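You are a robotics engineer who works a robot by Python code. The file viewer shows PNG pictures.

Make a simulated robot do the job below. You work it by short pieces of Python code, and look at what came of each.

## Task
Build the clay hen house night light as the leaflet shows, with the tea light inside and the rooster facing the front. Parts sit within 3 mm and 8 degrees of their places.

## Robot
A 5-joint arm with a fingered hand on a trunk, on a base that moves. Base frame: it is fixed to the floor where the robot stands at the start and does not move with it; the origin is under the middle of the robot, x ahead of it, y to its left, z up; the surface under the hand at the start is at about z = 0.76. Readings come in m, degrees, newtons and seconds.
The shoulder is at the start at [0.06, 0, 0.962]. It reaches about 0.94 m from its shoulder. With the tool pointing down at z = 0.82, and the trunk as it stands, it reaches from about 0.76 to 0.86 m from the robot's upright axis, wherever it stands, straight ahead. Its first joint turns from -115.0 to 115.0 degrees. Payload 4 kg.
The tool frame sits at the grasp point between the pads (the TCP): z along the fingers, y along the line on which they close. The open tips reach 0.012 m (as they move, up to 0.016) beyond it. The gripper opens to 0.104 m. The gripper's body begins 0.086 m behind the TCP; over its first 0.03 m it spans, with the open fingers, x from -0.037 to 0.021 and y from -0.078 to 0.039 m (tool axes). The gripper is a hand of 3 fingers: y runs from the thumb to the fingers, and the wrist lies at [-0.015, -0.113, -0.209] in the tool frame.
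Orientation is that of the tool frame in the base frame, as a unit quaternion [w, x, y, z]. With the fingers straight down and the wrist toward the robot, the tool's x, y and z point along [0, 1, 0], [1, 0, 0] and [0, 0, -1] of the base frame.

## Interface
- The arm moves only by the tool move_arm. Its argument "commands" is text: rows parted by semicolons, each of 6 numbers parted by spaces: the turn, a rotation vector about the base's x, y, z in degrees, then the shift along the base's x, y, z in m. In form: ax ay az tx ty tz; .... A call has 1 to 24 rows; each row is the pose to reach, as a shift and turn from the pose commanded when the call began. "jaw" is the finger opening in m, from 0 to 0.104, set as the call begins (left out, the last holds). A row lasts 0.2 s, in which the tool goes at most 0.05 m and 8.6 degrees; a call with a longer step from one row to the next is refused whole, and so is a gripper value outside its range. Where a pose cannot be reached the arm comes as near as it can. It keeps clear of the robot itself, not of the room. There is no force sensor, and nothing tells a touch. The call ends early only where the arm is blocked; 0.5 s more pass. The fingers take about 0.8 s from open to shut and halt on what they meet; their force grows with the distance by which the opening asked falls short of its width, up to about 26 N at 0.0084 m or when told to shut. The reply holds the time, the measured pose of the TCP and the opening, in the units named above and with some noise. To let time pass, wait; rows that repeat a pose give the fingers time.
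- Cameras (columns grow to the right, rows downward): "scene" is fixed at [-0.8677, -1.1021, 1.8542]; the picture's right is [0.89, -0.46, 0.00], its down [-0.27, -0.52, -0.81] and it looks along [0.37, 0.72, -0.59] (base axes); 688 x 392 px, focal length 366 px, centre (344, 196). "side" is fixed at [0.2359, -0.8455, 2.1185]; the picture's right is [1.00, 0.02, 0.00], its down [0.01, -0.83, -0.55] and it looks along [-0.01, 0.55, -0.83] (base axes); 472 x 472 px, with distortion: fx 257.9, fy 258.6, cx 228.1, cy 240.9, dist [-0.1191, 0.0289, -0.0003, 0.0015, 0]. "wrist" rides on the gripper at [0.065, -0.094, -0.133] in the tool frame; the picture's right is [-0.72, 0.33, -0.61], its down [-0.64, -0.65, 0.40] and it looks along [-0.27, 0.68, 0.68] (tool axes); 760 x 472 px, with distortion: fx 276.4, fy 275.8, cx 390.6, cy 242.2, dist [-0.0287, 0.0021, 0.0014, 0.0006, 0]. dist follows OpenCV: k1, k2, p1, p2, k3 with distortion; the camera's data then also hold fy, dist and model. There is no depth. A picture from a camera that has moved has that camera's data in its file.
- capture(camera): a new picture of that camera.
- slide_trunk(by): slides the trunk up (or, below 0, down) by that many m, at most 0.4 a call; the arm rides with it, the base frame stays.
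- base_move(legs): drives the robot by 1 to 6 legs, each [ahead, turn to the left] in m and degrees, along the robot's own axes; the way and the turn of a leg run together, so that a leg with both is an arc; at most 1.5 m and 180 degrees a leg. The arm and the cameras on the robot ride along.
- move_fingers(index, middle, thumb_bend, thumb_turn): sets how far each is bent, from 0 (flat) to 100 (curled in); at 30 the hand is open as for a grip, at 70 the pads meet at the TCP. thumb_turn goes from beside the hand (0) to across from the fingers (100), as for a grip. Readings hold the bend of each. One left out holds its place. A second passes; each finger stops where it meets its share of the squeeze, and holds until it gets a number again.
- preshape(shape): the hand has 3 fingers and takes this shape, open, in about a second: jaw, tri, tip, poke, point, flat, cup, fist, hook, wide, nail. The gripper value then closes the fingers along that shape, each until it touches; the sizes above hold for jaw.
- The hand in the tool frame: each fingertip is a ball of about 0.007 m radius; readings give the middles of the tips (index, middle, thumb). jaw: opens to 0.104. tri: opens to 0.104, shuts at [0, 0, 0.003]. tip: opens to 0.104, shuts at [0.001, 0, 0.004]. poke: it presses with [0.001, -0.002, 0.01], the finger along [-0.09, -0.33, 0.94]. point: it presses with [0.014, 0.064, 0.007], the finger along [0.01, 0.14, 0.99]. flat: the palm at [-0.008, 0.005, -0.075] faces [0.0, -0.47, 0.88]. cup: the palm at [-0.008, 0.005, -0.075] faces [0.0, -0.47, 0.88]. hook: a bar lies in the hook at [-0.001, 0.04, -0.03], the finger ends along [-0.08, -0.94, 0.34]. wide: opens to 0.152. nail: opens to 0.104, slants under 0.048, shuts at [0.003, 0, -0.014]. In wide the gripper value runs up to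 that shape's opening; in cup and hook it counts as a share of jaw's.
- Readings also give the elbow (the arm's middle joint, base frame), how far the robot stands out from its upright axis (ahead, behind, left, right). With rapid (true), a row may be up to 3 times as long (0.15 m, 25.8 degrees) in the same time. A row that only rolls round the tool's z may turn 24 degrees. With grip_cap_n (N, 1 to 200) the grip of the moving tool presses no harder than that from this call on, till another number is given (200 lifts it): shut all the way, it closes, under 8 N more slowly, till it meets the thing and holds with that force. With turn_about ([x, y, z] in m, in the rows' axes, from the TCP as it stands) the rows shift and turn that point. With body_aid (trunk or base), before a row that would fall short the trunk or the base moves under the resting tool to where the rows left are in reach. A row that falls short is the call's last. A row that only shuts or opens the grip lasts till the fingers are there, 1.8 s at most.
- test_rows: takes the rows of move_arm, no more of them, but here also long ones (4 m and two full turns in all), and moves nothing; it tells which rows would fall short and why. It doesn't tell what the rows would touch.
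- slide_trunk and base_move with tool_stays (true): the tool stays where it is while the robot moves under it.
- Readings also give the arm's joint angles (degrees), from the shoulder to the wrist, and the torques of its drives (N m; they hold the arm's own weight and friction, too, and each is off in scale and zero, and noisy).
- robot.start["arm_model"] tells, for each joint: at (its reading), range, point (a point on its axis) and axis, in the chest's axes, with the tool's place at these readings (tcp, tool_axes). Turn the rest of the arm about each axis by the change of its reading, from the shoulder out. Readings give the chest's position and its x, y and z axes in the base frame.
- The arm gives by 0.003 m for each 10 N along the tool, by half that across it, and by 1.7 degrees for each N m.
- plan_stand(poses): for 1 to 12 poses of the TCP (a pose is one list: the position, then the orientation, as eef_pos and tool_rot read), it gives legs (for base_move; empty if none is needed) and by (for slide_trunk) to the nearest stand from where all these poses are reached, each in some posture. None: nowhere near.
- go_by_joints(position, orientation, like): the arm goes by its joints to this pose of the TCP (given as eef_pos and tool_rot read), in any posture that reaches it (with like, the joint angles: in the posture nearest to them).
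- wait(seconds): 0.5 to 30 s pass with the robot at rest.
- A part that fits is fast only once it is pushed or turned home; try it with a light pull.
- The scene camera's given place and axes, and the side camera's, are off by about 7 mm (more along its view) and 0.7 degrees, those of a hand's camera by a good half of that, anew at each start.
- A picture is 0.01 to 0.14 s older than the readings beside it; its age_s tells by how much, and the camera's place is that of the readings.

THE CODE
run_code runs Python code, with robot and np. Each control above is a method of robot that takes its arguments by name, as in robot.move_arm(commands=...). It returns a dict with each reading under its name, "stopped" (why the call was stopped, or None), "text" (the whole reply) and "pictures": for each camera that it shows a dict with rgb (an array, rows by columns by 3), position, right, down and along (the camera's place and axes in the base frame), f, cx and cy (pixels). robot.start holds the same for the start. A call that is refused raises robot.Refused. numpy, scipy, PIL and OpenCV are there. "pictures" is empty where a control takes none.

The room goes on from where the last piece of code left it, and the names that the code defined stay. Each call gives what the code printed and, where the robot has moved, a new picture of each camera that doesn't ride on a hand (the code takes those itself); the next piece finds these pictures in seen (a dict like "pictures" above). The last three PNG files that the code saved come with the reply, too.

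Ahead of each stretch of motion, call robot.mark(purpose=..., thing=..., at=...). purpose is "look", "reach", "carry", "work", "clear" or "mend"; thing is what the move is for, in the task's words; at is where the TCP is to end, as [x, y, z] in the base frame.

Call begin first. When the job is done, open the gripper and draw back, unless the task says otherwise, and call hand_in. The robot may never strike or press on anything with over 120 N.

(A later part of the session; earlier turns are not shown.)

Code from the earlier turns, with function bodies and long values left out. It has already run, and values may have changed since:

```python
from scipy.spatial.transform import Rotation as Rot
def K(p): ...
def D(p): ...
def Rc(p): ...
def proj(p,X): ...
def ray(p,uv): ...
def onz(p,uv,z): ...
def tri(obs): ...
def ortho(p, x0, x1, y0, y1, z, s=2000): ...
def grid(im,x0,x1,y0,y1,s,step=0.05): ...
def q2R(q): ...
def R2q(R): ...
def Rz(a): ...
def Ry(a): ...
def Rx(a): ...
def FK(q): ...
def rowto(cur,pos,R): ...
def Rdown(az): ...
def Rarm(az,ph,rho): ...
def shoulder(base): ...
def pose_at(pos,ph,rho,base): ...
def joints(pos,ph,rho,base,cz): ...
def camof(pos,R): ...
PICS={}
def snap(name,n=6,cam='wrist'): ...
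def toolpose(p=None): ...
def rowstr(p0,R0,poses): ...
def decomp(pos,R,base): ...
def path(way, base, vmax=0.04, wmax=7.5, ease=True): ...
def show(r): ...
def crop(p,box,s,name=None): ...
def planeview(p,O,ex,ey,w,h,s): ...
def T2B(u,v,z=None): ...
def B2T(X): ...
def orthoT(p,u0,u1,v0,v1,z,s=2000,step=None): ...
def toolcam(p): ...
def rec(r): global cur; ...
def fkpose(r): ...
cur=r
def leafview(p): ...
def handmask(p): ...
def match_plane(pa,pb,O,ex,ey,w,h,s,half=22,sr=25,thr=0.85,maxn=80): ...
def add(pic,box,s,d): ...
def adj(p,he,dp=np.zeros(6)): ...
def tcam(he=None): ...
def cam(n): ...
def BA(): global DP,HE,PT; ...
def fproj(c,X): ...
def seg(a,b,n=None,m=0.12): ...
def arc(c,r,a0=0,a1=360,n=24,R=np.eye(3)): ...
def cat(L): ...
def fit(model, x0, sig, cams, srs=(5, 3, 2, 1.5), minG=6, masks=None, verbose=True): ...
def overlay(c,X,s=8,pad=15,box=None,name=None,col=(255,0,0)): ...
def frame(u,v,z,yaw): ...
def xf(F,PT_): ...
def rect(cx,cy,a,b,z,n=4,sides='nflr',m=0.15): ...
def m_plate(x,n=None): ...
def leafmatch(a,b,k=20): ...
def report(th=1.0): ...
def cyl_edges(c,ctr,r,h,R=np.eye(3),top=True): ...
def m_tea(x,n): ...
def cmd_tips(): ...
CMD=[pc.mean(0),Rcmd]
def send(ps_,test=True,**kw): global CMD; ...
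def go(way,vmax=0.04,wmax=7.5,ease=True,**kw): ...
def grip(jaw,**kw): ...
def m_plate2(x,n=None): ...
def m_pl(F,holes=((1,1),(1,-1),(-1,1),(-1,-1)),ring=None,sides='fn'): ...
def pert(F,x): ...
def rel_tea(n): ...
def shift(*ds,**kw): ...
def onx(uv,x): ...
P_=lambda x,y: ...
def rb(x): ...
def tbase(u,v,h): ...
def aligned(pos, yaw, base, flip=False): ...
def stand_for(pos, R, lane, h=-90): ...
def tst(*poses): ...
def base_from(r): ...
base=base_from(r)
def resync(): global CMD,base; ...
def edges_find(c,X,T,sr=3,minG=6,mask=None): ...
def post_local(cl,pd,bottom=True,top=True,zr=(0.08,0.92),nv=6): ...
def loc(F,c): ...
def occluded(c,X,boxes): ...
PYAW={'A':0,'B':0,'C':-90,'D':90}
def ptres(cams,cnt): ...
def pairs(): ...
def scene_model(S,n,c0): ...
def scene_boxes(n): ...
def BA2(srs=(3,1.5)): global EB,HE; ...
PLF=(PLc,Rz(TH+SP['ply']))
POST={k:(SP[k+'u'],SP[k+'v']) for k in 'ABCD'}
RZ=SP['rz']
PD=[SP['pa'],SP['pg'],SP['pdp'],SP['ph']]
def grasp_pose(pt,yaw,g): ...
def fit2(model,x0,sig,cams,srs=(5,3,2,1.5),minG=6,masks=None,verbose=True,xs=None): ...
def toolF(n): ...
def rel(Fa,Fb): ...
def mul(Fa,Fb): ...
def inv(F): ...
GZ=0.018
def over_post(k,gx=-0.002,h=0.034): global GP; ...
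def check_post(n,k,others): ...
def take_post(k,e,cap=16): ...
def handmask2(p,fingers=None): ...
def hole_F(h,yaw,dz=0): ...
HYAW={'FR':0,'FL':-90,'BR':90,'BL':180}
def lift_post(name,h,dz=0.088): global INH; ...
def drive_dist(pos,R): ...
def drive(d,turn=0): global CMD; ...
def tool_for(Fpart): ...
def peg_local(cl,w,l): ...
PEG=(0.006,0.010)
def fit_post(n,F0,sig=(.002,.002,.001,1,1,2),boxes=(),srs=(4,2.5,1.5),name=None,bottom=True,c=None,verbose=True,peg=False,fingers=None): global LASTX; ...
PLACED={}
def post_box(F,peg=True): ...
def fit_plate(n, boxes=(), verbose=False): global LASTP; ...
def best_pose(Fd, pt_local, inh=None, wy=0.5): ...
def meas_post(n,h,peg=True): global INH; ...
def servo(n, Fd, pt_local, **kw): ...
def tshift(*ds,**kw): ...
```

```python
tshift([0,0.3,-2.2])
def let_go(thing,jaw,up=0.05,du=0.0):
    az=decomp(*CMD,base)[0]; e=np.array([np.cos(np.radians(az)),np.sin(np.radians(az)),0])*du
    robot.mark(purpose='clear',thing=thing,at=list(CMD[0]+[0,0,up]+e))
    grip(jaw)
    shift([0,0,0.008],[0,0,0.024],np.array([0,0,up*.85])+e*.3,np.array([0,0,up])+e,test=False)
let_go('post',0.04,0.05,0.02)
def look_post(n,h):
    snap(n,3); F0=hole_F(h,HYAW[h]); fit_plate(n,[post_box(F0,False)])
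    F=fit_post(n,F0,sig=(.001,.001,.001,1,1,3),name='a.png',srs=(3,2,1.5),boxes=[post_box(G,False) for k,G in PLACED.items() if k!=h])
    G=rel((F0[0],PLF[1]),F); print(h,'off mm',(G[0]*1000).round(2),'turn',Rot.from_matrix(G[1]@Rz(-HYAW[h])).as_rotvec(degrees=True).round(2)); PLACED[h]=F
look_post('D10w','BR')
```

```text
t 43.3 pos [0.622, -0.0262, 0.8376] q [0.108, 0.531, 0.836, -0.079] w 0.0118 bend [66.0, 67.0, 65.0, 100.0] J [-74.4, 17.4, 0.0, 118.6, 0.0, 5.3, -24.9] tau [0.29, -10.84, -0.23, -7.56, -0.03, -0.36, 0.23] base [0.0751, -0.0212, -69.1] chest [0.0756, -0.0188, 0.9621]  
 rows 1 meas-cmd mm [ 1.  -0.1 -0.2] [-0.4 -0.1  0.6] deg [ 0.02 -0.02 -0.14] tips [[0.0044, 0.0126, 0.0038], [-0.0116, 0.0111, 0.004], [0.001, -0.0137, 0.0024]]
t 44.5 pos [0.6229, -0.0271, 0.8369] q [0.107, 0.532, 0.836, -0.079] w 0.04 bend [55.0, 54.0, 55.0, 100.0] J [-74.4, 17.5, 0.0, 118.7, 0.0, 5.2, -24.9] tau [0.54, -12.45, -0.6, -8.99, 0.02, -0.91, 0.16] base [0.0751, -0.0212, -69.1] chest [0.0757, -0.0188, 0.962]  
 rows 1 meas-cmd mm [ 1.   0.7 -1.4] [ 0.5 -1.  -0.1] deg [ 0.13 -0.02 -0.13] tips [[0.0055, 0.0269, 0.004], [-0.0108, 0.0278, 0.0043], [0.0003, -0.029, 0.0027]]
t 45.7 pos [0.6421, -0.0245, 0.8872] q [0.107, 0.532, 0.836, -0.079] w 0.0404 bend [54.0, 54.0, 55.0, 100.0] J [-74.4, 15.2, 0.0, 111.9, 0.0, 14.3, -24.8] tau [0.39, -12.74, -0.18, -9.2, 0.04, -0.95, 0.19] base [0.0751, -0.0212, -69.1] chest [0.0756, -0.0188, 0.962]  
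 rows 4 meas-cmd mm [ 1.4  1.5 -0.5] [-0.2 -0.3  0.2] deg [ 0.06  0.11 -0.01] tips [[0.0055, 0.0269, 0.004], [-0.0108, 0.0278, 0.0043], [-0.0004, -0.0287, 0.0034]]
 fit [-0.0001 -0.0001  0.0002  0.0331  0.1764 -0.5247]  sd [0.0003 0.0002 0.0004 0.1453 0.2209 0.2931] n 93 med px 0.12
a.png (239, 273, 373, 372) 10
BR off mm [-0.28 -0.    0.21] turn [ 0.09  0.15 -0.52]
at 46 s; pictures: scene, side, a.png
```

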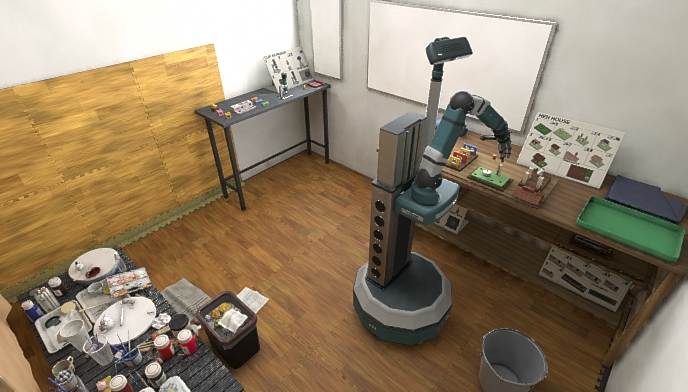

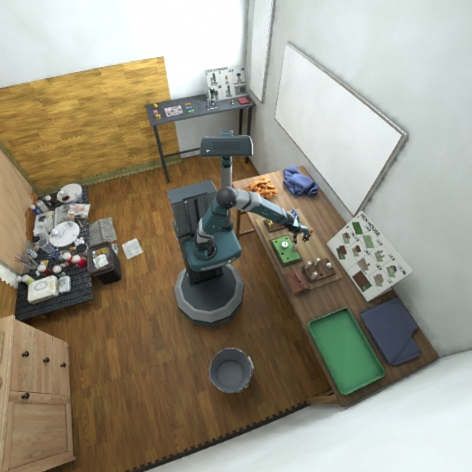

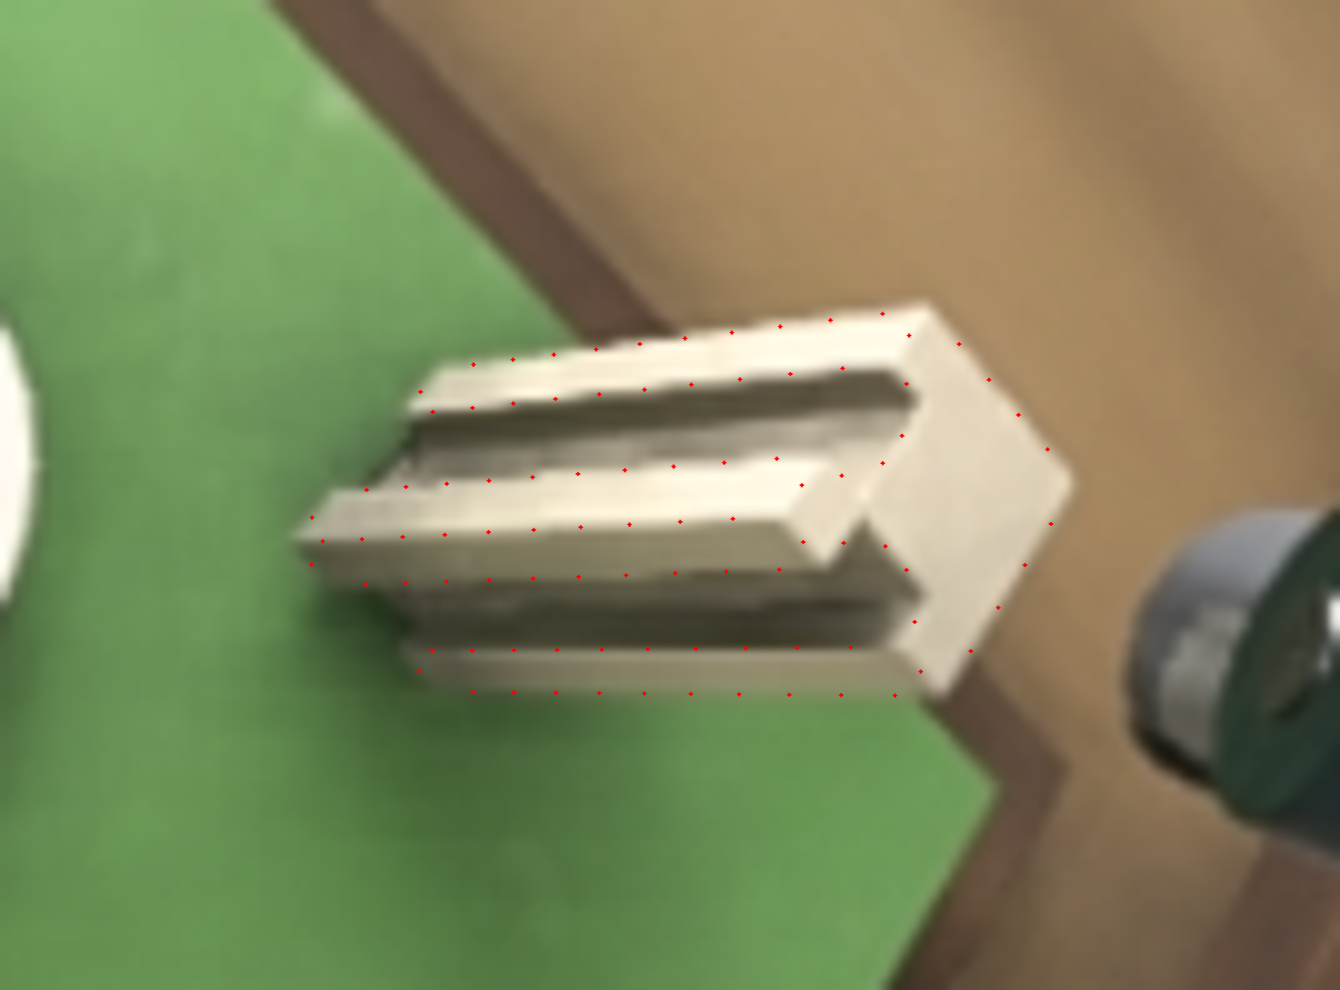

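```python
robot.mark(purpose='reach',thing='post',at=list(T2B(*POST['A'],0.831)))
drive(0.128)
w=over_post('A',-0.0025); go([w],vmax=0.02)
e=check_post('A1w','A','BC')
```

```text
t 47.3 pos [0.6876, -0.1441, 0.8872] q [0.107, 0.531, 0.837, -0.079] w 0.0404 bend [54.0, 54.0, 55.0, 100.0] J [-74.5, 15.2, 0.0, 112.0, 0.0, 14.2, -24.8] tau [0.93, -12.05, -0.7, -9.91, 0.07, -0.99, 0.09] base [0.1198, -0.1396, -68.8] chest [0.1215, -0.1374, 0.962]  
base [ 0.0672 -0.1707] -89.07 cmd [ 0.5969 -0.3701  0.8872] off plane [-0.07 -0.01 -0.02]
A grasp [ 0.6891 -0.1404  0.8313] 51.51193086631937 -18.603545506112244 [-74.3112  20.9894 114.3735   6.149  -18.6035]
t 48.2 pos [0.6892, -0.1414, 0.8648] q [0.081, 0.571, 0.815, -0.058] w 0.0404 bend [54.0, 54.0, 55.0, 100.0] J [-74.3, 17.6, 0.0, 112.6, 0.0, 11.5, -18.6] tau [0.47, -13.2, -0.34, -8.86, 0.03, -1.06, 0.11] base [0.1197, -0.1395, -68.8] chest [0.1215, -0.1374, 0.962]  
 rows 2 meas-cmd mm [ 1.9 -0.3 -0.7] [ 0.1 -1.  -0.5] deg [-0.14  0.16  0.26] tips [[0.0055, 0.0269, 0.004], [-0.0108, 0.0278, 0.0043], [-0.0004, -0.0287, 0.0034]]
 fit [ 0.0011 -0.0005  0.0002  0.1344  0.1799  0.1187]  sd [0.0003 0.0001 0.0004 0.1288 0.1721 0.2983] n 71 med px 0.08
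a.png (276, 257, 410, 358) 10
post seen - expected (u,v,z mm) [-0.8  0.   0.9]
at 48 s; pictures: scene, side, a.png
```

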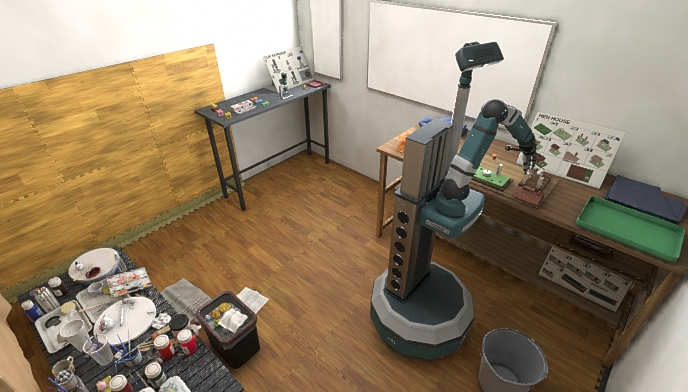

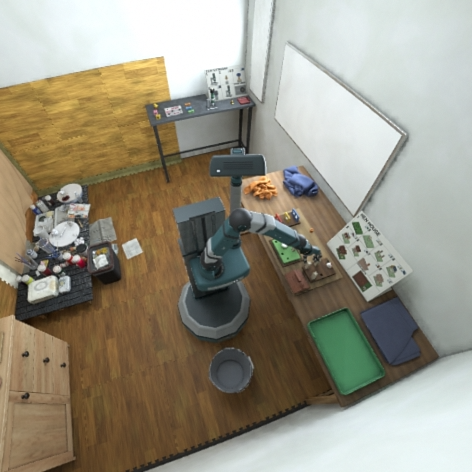

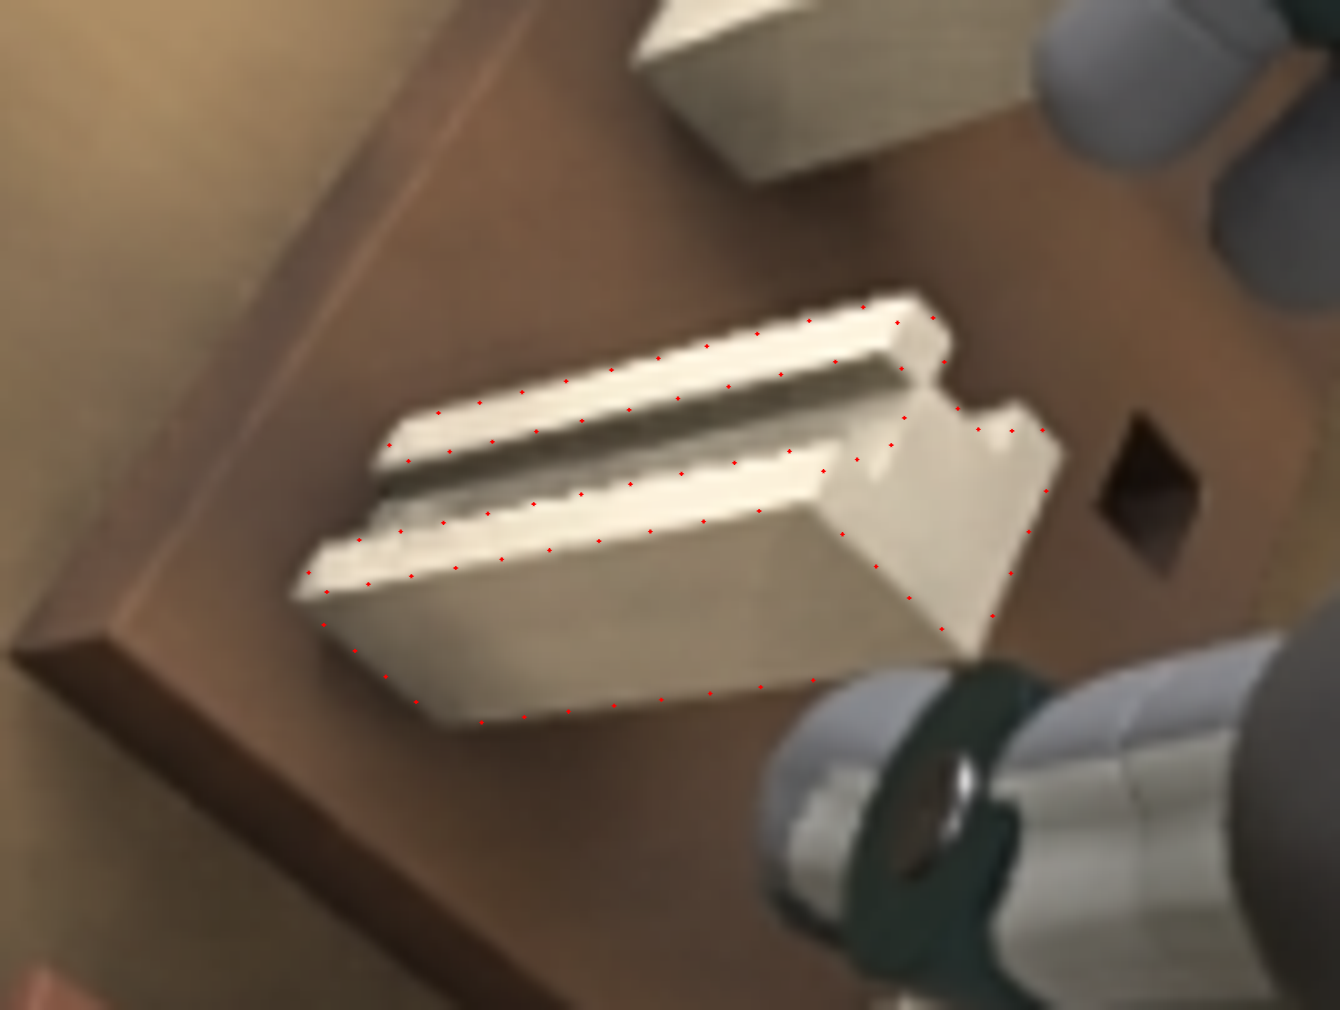

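```python
take_post('A',e)
snap('A2w',3); F=fit_post('A2w',frame(*POST['A'],RZ,PYAW['A']),name='b.png'); INH=rel(toolF('A2w'),F)
print('axis point in tool',INH[0]+INH[1]@[0,0,PD[3]-GZ],'tilt',B2T(F[1][:,2]))
assert 0.009<cur['width']<0.02 and abs(F[1][2,2])>0.998
lift_post('A3w','BL',0.094)
```

```text
t 49.5 pos [0.6874, -0.1421, 0.8311] q [0.081, 0.57, 0.816, -0.058] w 0.0404 bend [54.0, 54.0, 55.0, 100.0] J [-74.3, 20.9, 0.0, 114.4, 0.0, 6.4, -18.7] tau [0.59, -13.28, -0.75, -8.87, -0.09, -0.94, 0.18] base [0.1198, -0.1396, -68.8] chest [0.1216, -0.1375, 0.962]  
 rows 4 meas-cmd mm [ 2.4  0.2 -1.5] [-0.9 -1.5 -1.1] deg [-0.18  0.07  0.18] tips [[0.0055, 0.0269, 0.004], [-0.0108, 0.0278, 0.0043], [-0.0004, -0.0287, 0.0034]]
t 51.0 pos [0.6876, -0.1418, 0.8312] q [0.081, 0.57, 0.816, -0.058] w 0.013 bend [65.0, 65.0, 64.0, 100.0] J [-74.3, 20.9, 0.0, 114.4, 0.0, 6.4, -18.7] tau [0.73, -12.74, -0.3, -8.78, 0.03, -0.94, 0.25] base [0.1197, -0.1395, -68.8] chest [0.1216, -0.1375, 0.962]  
 rows 1 meas-cmd mm [ 2.6  0.4 -1.5] [-0.7 -1.2 -1. ] deg [-0.17  0.06  0.18] tips [[0.0071, 0.0125, 0.0032], [-0.0113, 0.013, 0.0049], [0.0002, -0.0151, 0.0035]]
 fit [ 0.0006 -0.0006 -0.0002  0.5956 -1.1371  0.6122]  sd [0.0005 0.0002 0.0006 0.1547 0.2867 0.3589] n 58 med px 0.08
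b.png (302, 249, 443, 355) 10
axis point in tool [-0.0028 -0.0015  0.003 ] tilt [-0.0222 -0.0031  0.9997]
t 53.1 pos [0.6644, -0.143, 0.926] q [0.081, 0.57, 0.816, -0.057] w 0.0135 bend [66.0, 66.0, 64.0, 100.0] J [-74.3, 8.7, 0.0, 113.6, 0.0, 19.3, -18.7] tau [0.82, -10.69, -0.26, -10.19, 0.03, -1.08, 0.11] base [0.1197, -0.1395, -68.8] chest [0.1216, -0.1375, 0.962]  
 rows 8 meas-cmd mm [ 2.5  0.4 -0.5] [ 0.5 -0.1 -0.2] deg [-0.26  0.07  0.16] tips [[0.0069, 0.0115, 0.0038], [-0.0097, 0.0131, 0.0034], [0.0002, -0.0151, 0.0035]]
 fit [-0.0002  0.0004  0.0005  0.0811  1.238   0.7876]  sd [0.0005 0.0002 0.0006 0.1614 0.3017 0.3715] n 55 med px 0.07
a.png (301, 248, 441, 355) 10
axis point in tool [-0.0026 -0.0014  0.0025] tilt [-0.0015 -0.0107  0.9999] yaw 1.3722034342224738
at 53 s; pictures: scene, side, b.png, a.png
```

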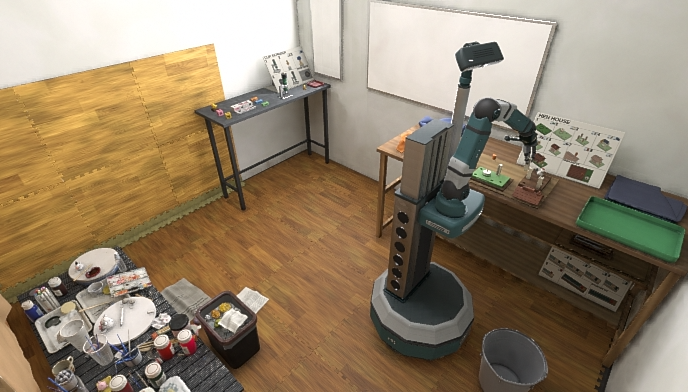

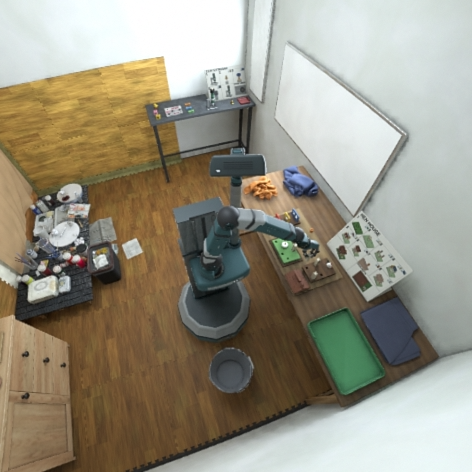

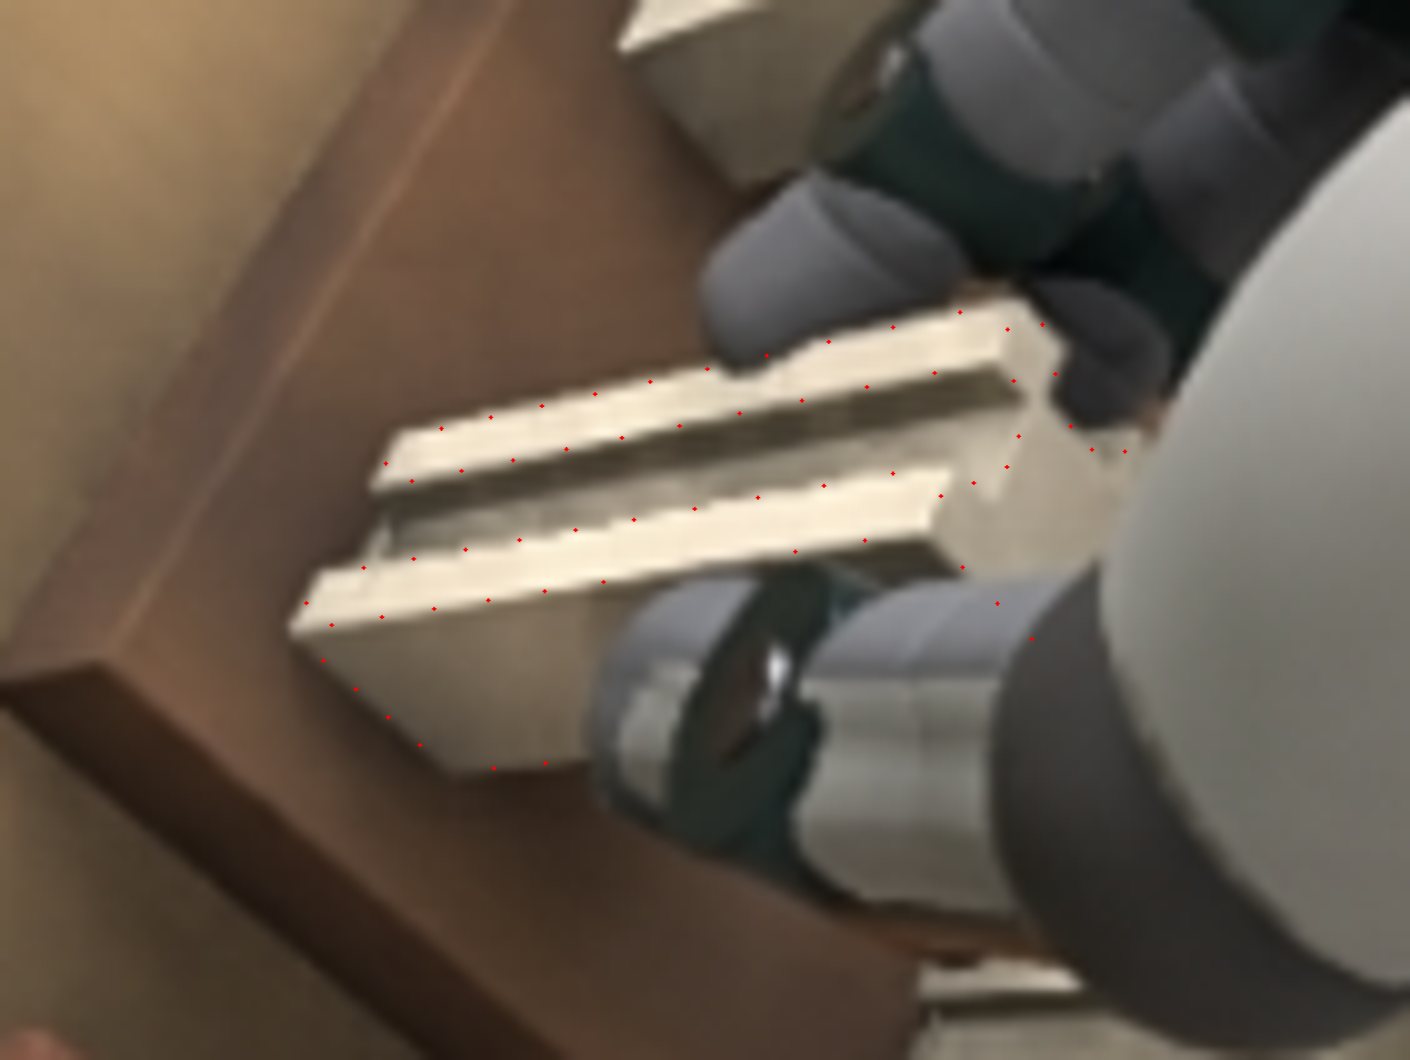

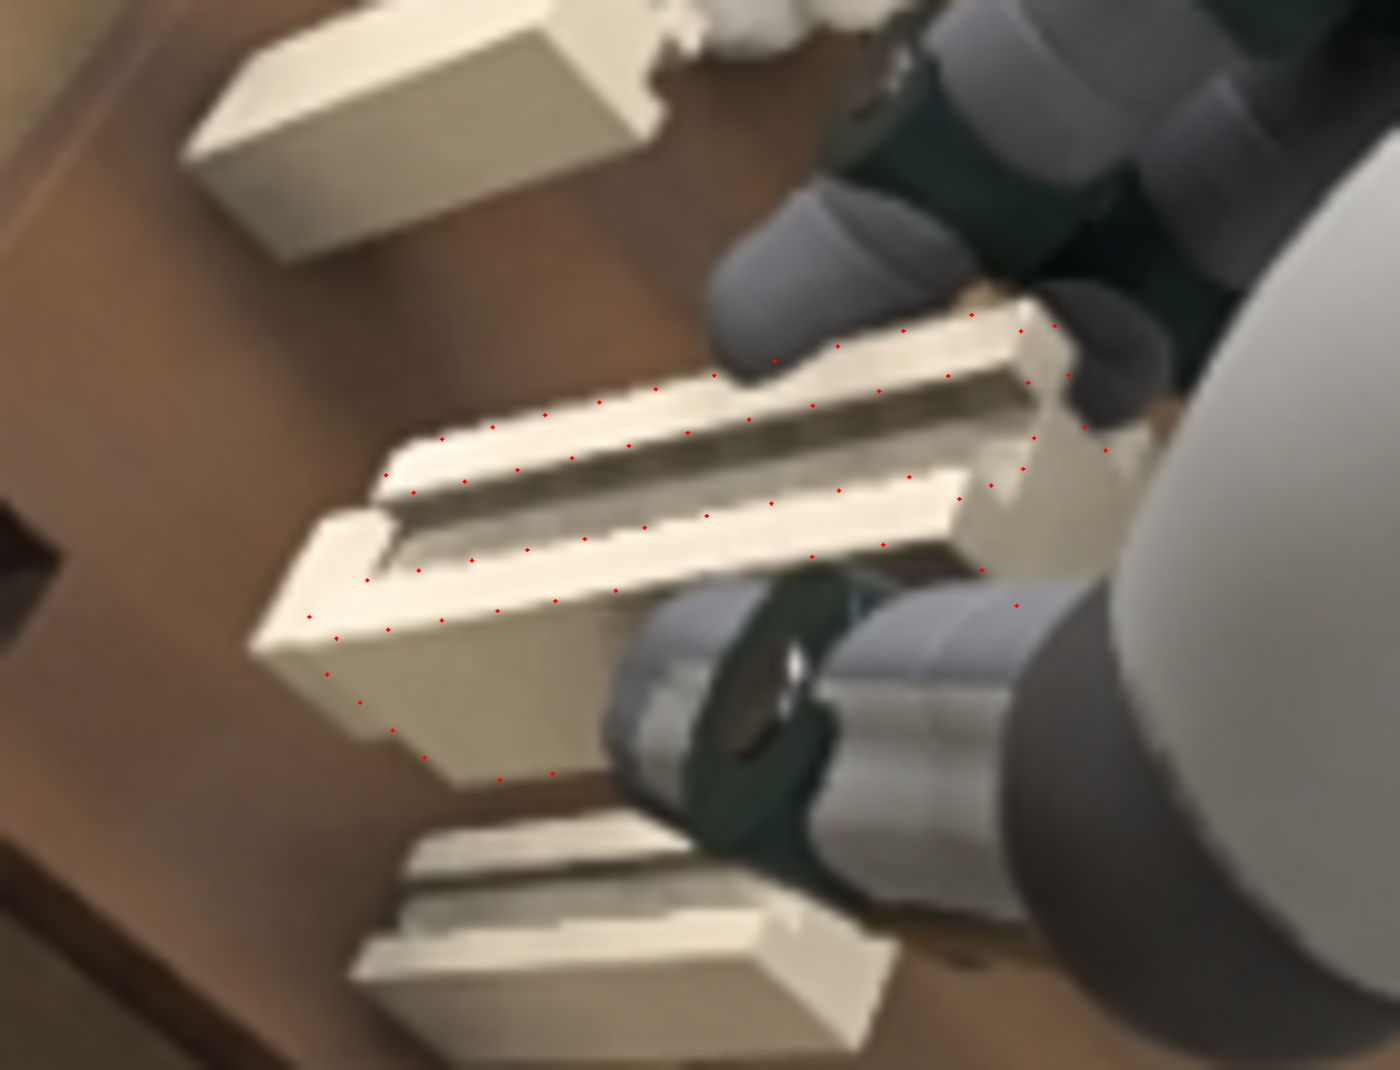

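```python
Ft=tool_for(hole_F('BL',180)); d=drive_dist(*Ft); print(d)
drive(d); print('left',drive_dist(*Ft))
w=best_pose(hole_F('BL',180,0.016),np.array([0,0,-PEG[1]])); print(w)
az,ph,rho=decomp(*CMD,base)
w1=[w[0],w[1],0.915,w[3]-16,w[4]-22]
ps_=path([list(CMD[0])+[ph,rho],w1],base,0.04,8.2); print(len(ps_),joints(w1[:3],w1[3],w1[4],base,.962).round())
w2=[w[0],w[1],0.875,w[3]-3,w[4]]; print(joints(w2[:3],w2[3],w2[4],base,.962).round())
print(tst(*ps_[::3],*[(x[:3],pose_at(x[:3],x[3],x[4],base)[0]) for x in(w1,w2,w)]))
```

```text
-0.23857061073171848
t 54.9 pos [0.5795, 0.0811, 0.9255] q [0.081, 0.568, 0.817, -0.059] w 0.0135 bend [66.0, 66.0, 64.0, 100.0] J [-74.3, 8.8, 0.0, 113.6, 0.0, 19.3, -18.7] tau [-0.3, -10.77, -0.83, -10.78, 0.03, -0.81, 0.22] base [0.0366, 0.0848, -68.6] chest [0.0363, 0.0852, 0.9617]  
base [0.0633 0.0676] -88.79 cmd [ 0.572  -0.1215  0.9251] off plane [-0.08 -0.01 -0.02]
left -0.0001473623472315934
 rest of turn [-0.    0.    0.01] joints [-72.  55.  52. 112. 160.]
[np.float64(0.5904097466007023), np.float64(0.0547812387867163), np.float64(0.8509535820107867), np.float64(128.47587115397698), np.float64(160.00313847246557)]
22 [-70.  38.  68.  97. 138.]
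[-72.  51.  55. 110. 160.]
would fall short: row 10, 11 (row 10: the arm can't take that pose from this posture; short by 0.04 m and 339.0 degrees; another posture of the arm reaches the last pose; with body_aid the robot looks for a place from which the rows are in reach)
at 55 s; pictures: scene, side
```

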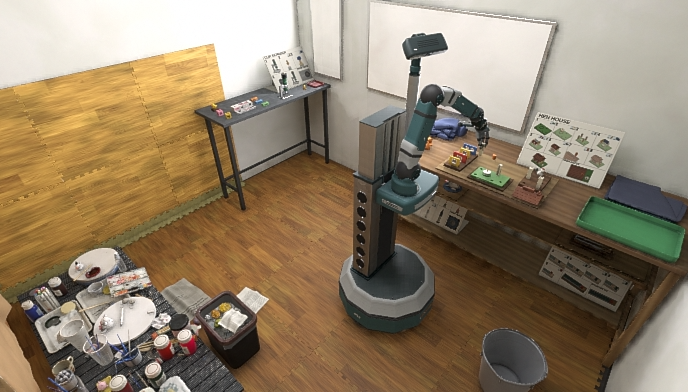

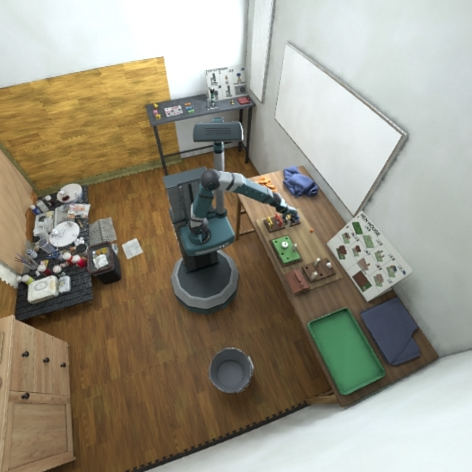

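```python
send(ps_)
go([w2,w],vmax=0.02,wmax=7); F=meas_post('A4w','BL'); crop(PICS['A4w'],(0,0,760,472),2,'b.png')
```

```text
t 59.7 pos [0.5903, 0.0548, 0.914] q [-0.208, 0.88, -0.425, -0.044] w 0.0129 bend [66.0, 66.0, 64.0, 100.0] J [-70.3, 37.8, 0.0, 67.9, 0.0, 96.7, 138.2] tau [0.57, -17.81, -0.13, -9.61, -0.03, 0.51, 0.08] base [0.0367, 0.0846, -68.6] chest [0.036, 0.0857, 0.9617]  
 rows 22 meas-cmd mm [0.1 0.3 0.8] [-0.1  0.  -1. ] deg [-0.16 -0.02 -0.05] tips [[0.0069, 0.0115, 0.0038], [-0.011, 0.0124, 0.0037], [0.0011, -0.0148, 0.0026]]
t 61.3 pos [0.5915, 0.0545, 0.85] q [-0.062, 0.808, -0.579, -0.087] w 0.0127 bend [66.0, 66.0, 64.0, 100.0] J [-71.9, 55.3, 0.0, 51.4, 0.0, 112.0, 160.1] tau [0.43, -20.94, -0.4, -9.06, 0.01, 0.97, 0.08] base [0.0367, 0.0846, -68.6] chest [0.0364, 0.0856, 0.9617]  
 rows 6 meas-cmd mm [-2.1  0.9  0.1] [ 1.1 -0.3 -1. ] deg [0.04 0.34 0.13] tips [[0.0069, 0.0115, 0.0038], [-0.011, 0.0124, 0.0037], [-0.0001, -0.0156, 0.003]]
 fit [ 0.0008 -0.0002  0.0001  0.1227 -0.612  -0.0945]  sd [0.0005 0.0002 0.0005 0.1178 0.2323 0.3882] n 73 med px 0.12
A4w peg tip off hole mm [ 0.19 -0.89  5.06] turn [ 0.01 -0.19  0.04] shoulder z 15.1 DP [ 1.7 -1.5 -1.1 -0.1  0.1 -0. ]
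a.png (280, 249, 428, 356) 9
at 61 s; pictures: scene, side, a.png, b.png
```

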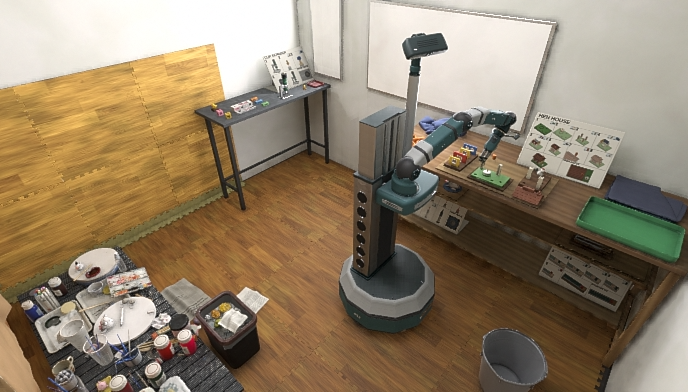

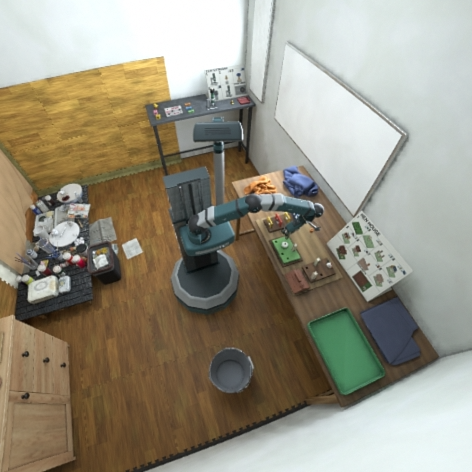

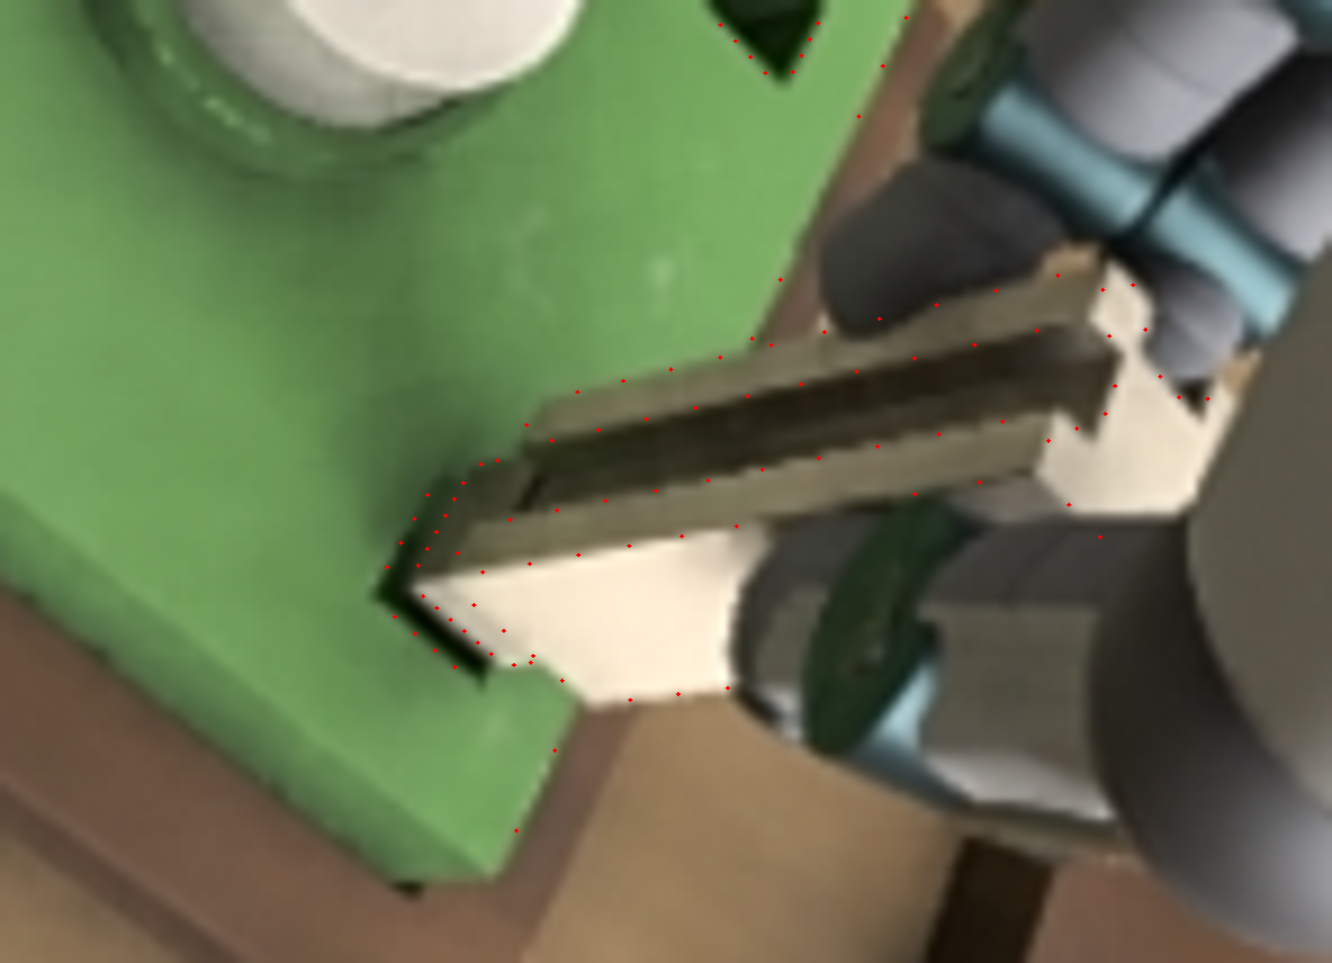

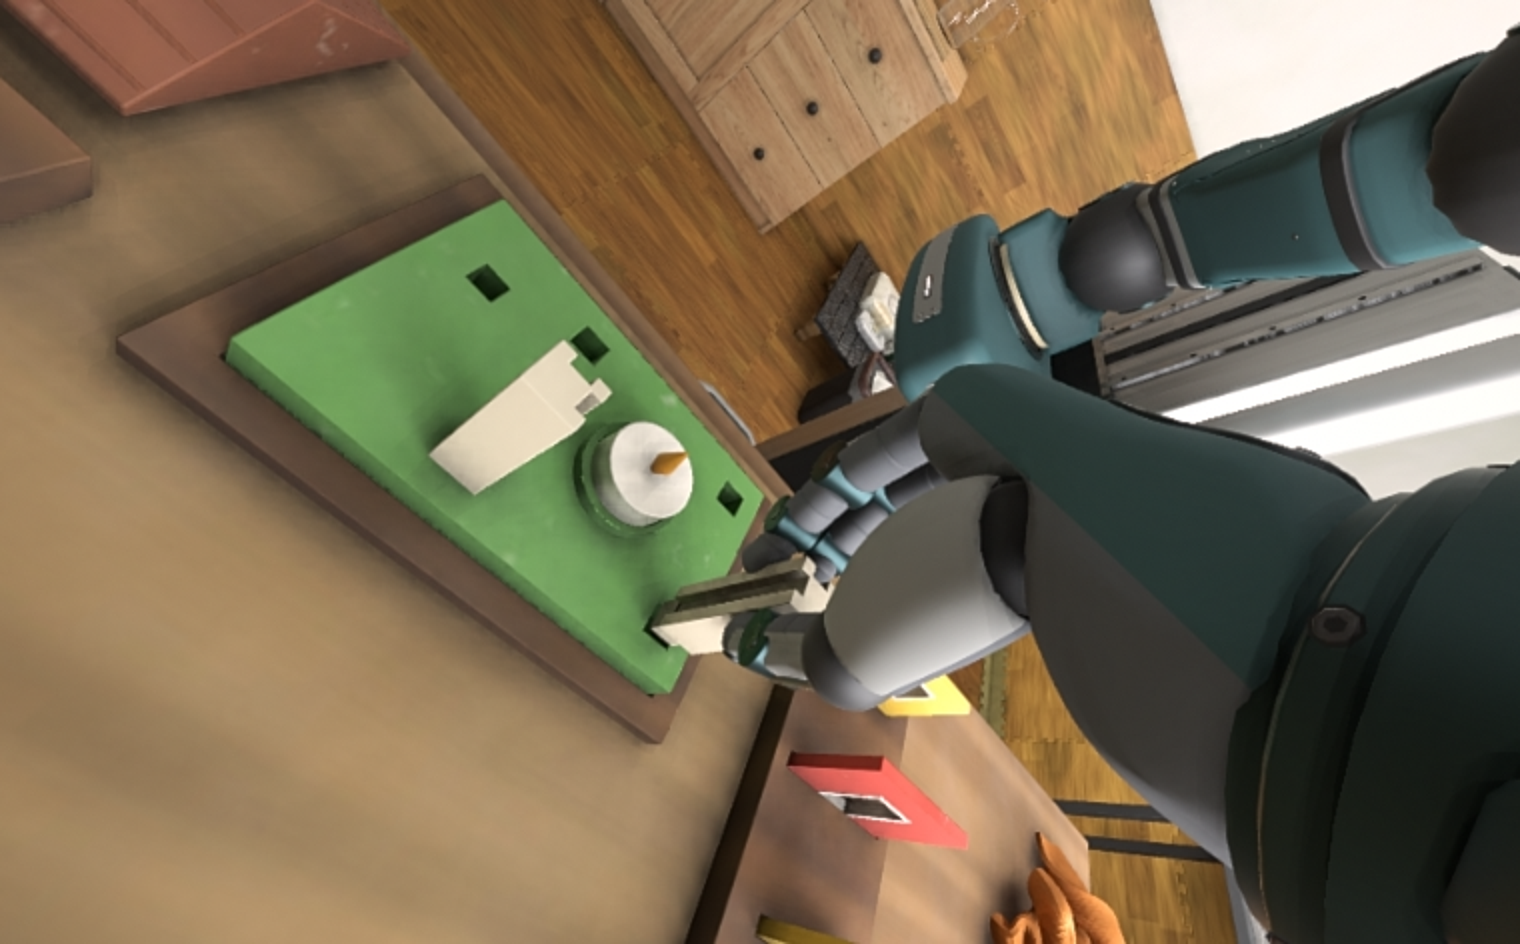

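```python
def insert_post(n,h,F):
    G=rel((hole_F(h,0)[0],PLF[1]),F); tip=(G[0]-G[1][:,2]*PEG[1])*1000; a,b=-tip[0],-tip[1]
    tshift([a,b,-tip[2]*.4],[a,b,-tip[2]-.5],[a,b,-tip[2]-3.5]); t0_=np.array(cur['joint torques']); F=meas_post(n+'a',h,peg=False)
    G=rel((hole_F(h,0)[0],PLF[1]),F); tip=(G[0]-G[1][:,2]*PEG[1])*1000
    if tip[2]>-1.3 or np.abs(tip[:2]).max()>1.0: print('NOT ENTERED'); return None
    z=G[0][2]*1000; robot.mark(purpose='work',thing='post',at=list(CMD[0]-[0,0,z/1000]))
    tshift([-tip[0]/2,-tip[1]/2,-z*.5],[-tip[0]/2,-tip[1]/2,-z],[-tip[0]/2,-tip[1]/2,-z-1.7]); return meas_post(n+'b',h,peg=False)
F=insert_post('A5w','BL',F)
```

```text
t 62.2 pos [0.5899, 0.0559, 0.8425] q [-0.062, 0.809, -0.578, -0.086] w 0.0127 bend [66.0, 66.0, 64.0, 100.0] J [-72.0, 55.5, 0.0, 52.3, 0.0, 110.8, 160.1] tau [0.64, -20.39, -0.57, -9.18, -0.02, 0.96, 0.13] base [0.0367, 0.0846, -68.6] chest [0.0362, 0.0856, 0.9617]  
 rows 3 meas-cmd mm [-0.6  0.3 -1. ] [-0.   0.3  0.1] deg [-0.07  0.21  0.15] tips [[0.0069, 0.0115, 0.0038], [-0.011, 0.0124, 0.0037], [-0.0001, -0.0156, 0.003]]
 fit [ 0.0003 -0.0001  0.0003  0.0515  0.1828  0.0913]  sd [0.0005 0.0002 0.0005 0.1732 0.3096 0.4193] n 57 med px 0.11
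A5wa peg tip off hole mm [ 0.44 -0.21 -2.67] turn [ 0.04 -0.19  0.24] shoulder z 7.3 DP [ 0.4 -0.8  0.6 -0.   0.  -0. ]
a.png (285, 249, 428, 356) 9
t 63.2 pos [0.5902, 0.0561, 0.835] q [-0.063, 0.81, -0.578, -0.085] w 0.0127 bend [66.0, 66.0, 64.0, 100.0] J [-72.0, 55.9, 0.0, 52.6, 0.0, 109.9, 160.1] tau [0.39, -17.21, -0.1, -7.64, 0.08, -0.04, 0.15] base [0.0367, 0.0846, -68.6] chest [0.036, 0.0856, 0.9618]  
 rows 3 meas-cmd mm [-0.3 -0.5  1.2] [0.5 0.5 1.6] deg [-0.04  0.04  0.15] tips [[0.0069, 0.0115, 0.0038], [-0.011, 0.0124, 0.0037], [-0.0001, -0.0156, 0.003]]
 fit [-0.0003  0.0002  0.0005 -0.3245  0.1339  0.4101]  sd [0.0005 0.0002 0.0005 0.1667 0.2741 0.4395] n 55 med px 0.13
A5wb peg tip off hole mm [ 0.24 -0.34 -9.14] turn [-0.2  -0.08  0.62] shoulder z 0.9 DP [ 0.5 -0.3  0.4  0.   0.1 -0.1]
a.png (286, 249, 426, 355) 9
at 63 s; pictures: scene, side, a.png
```

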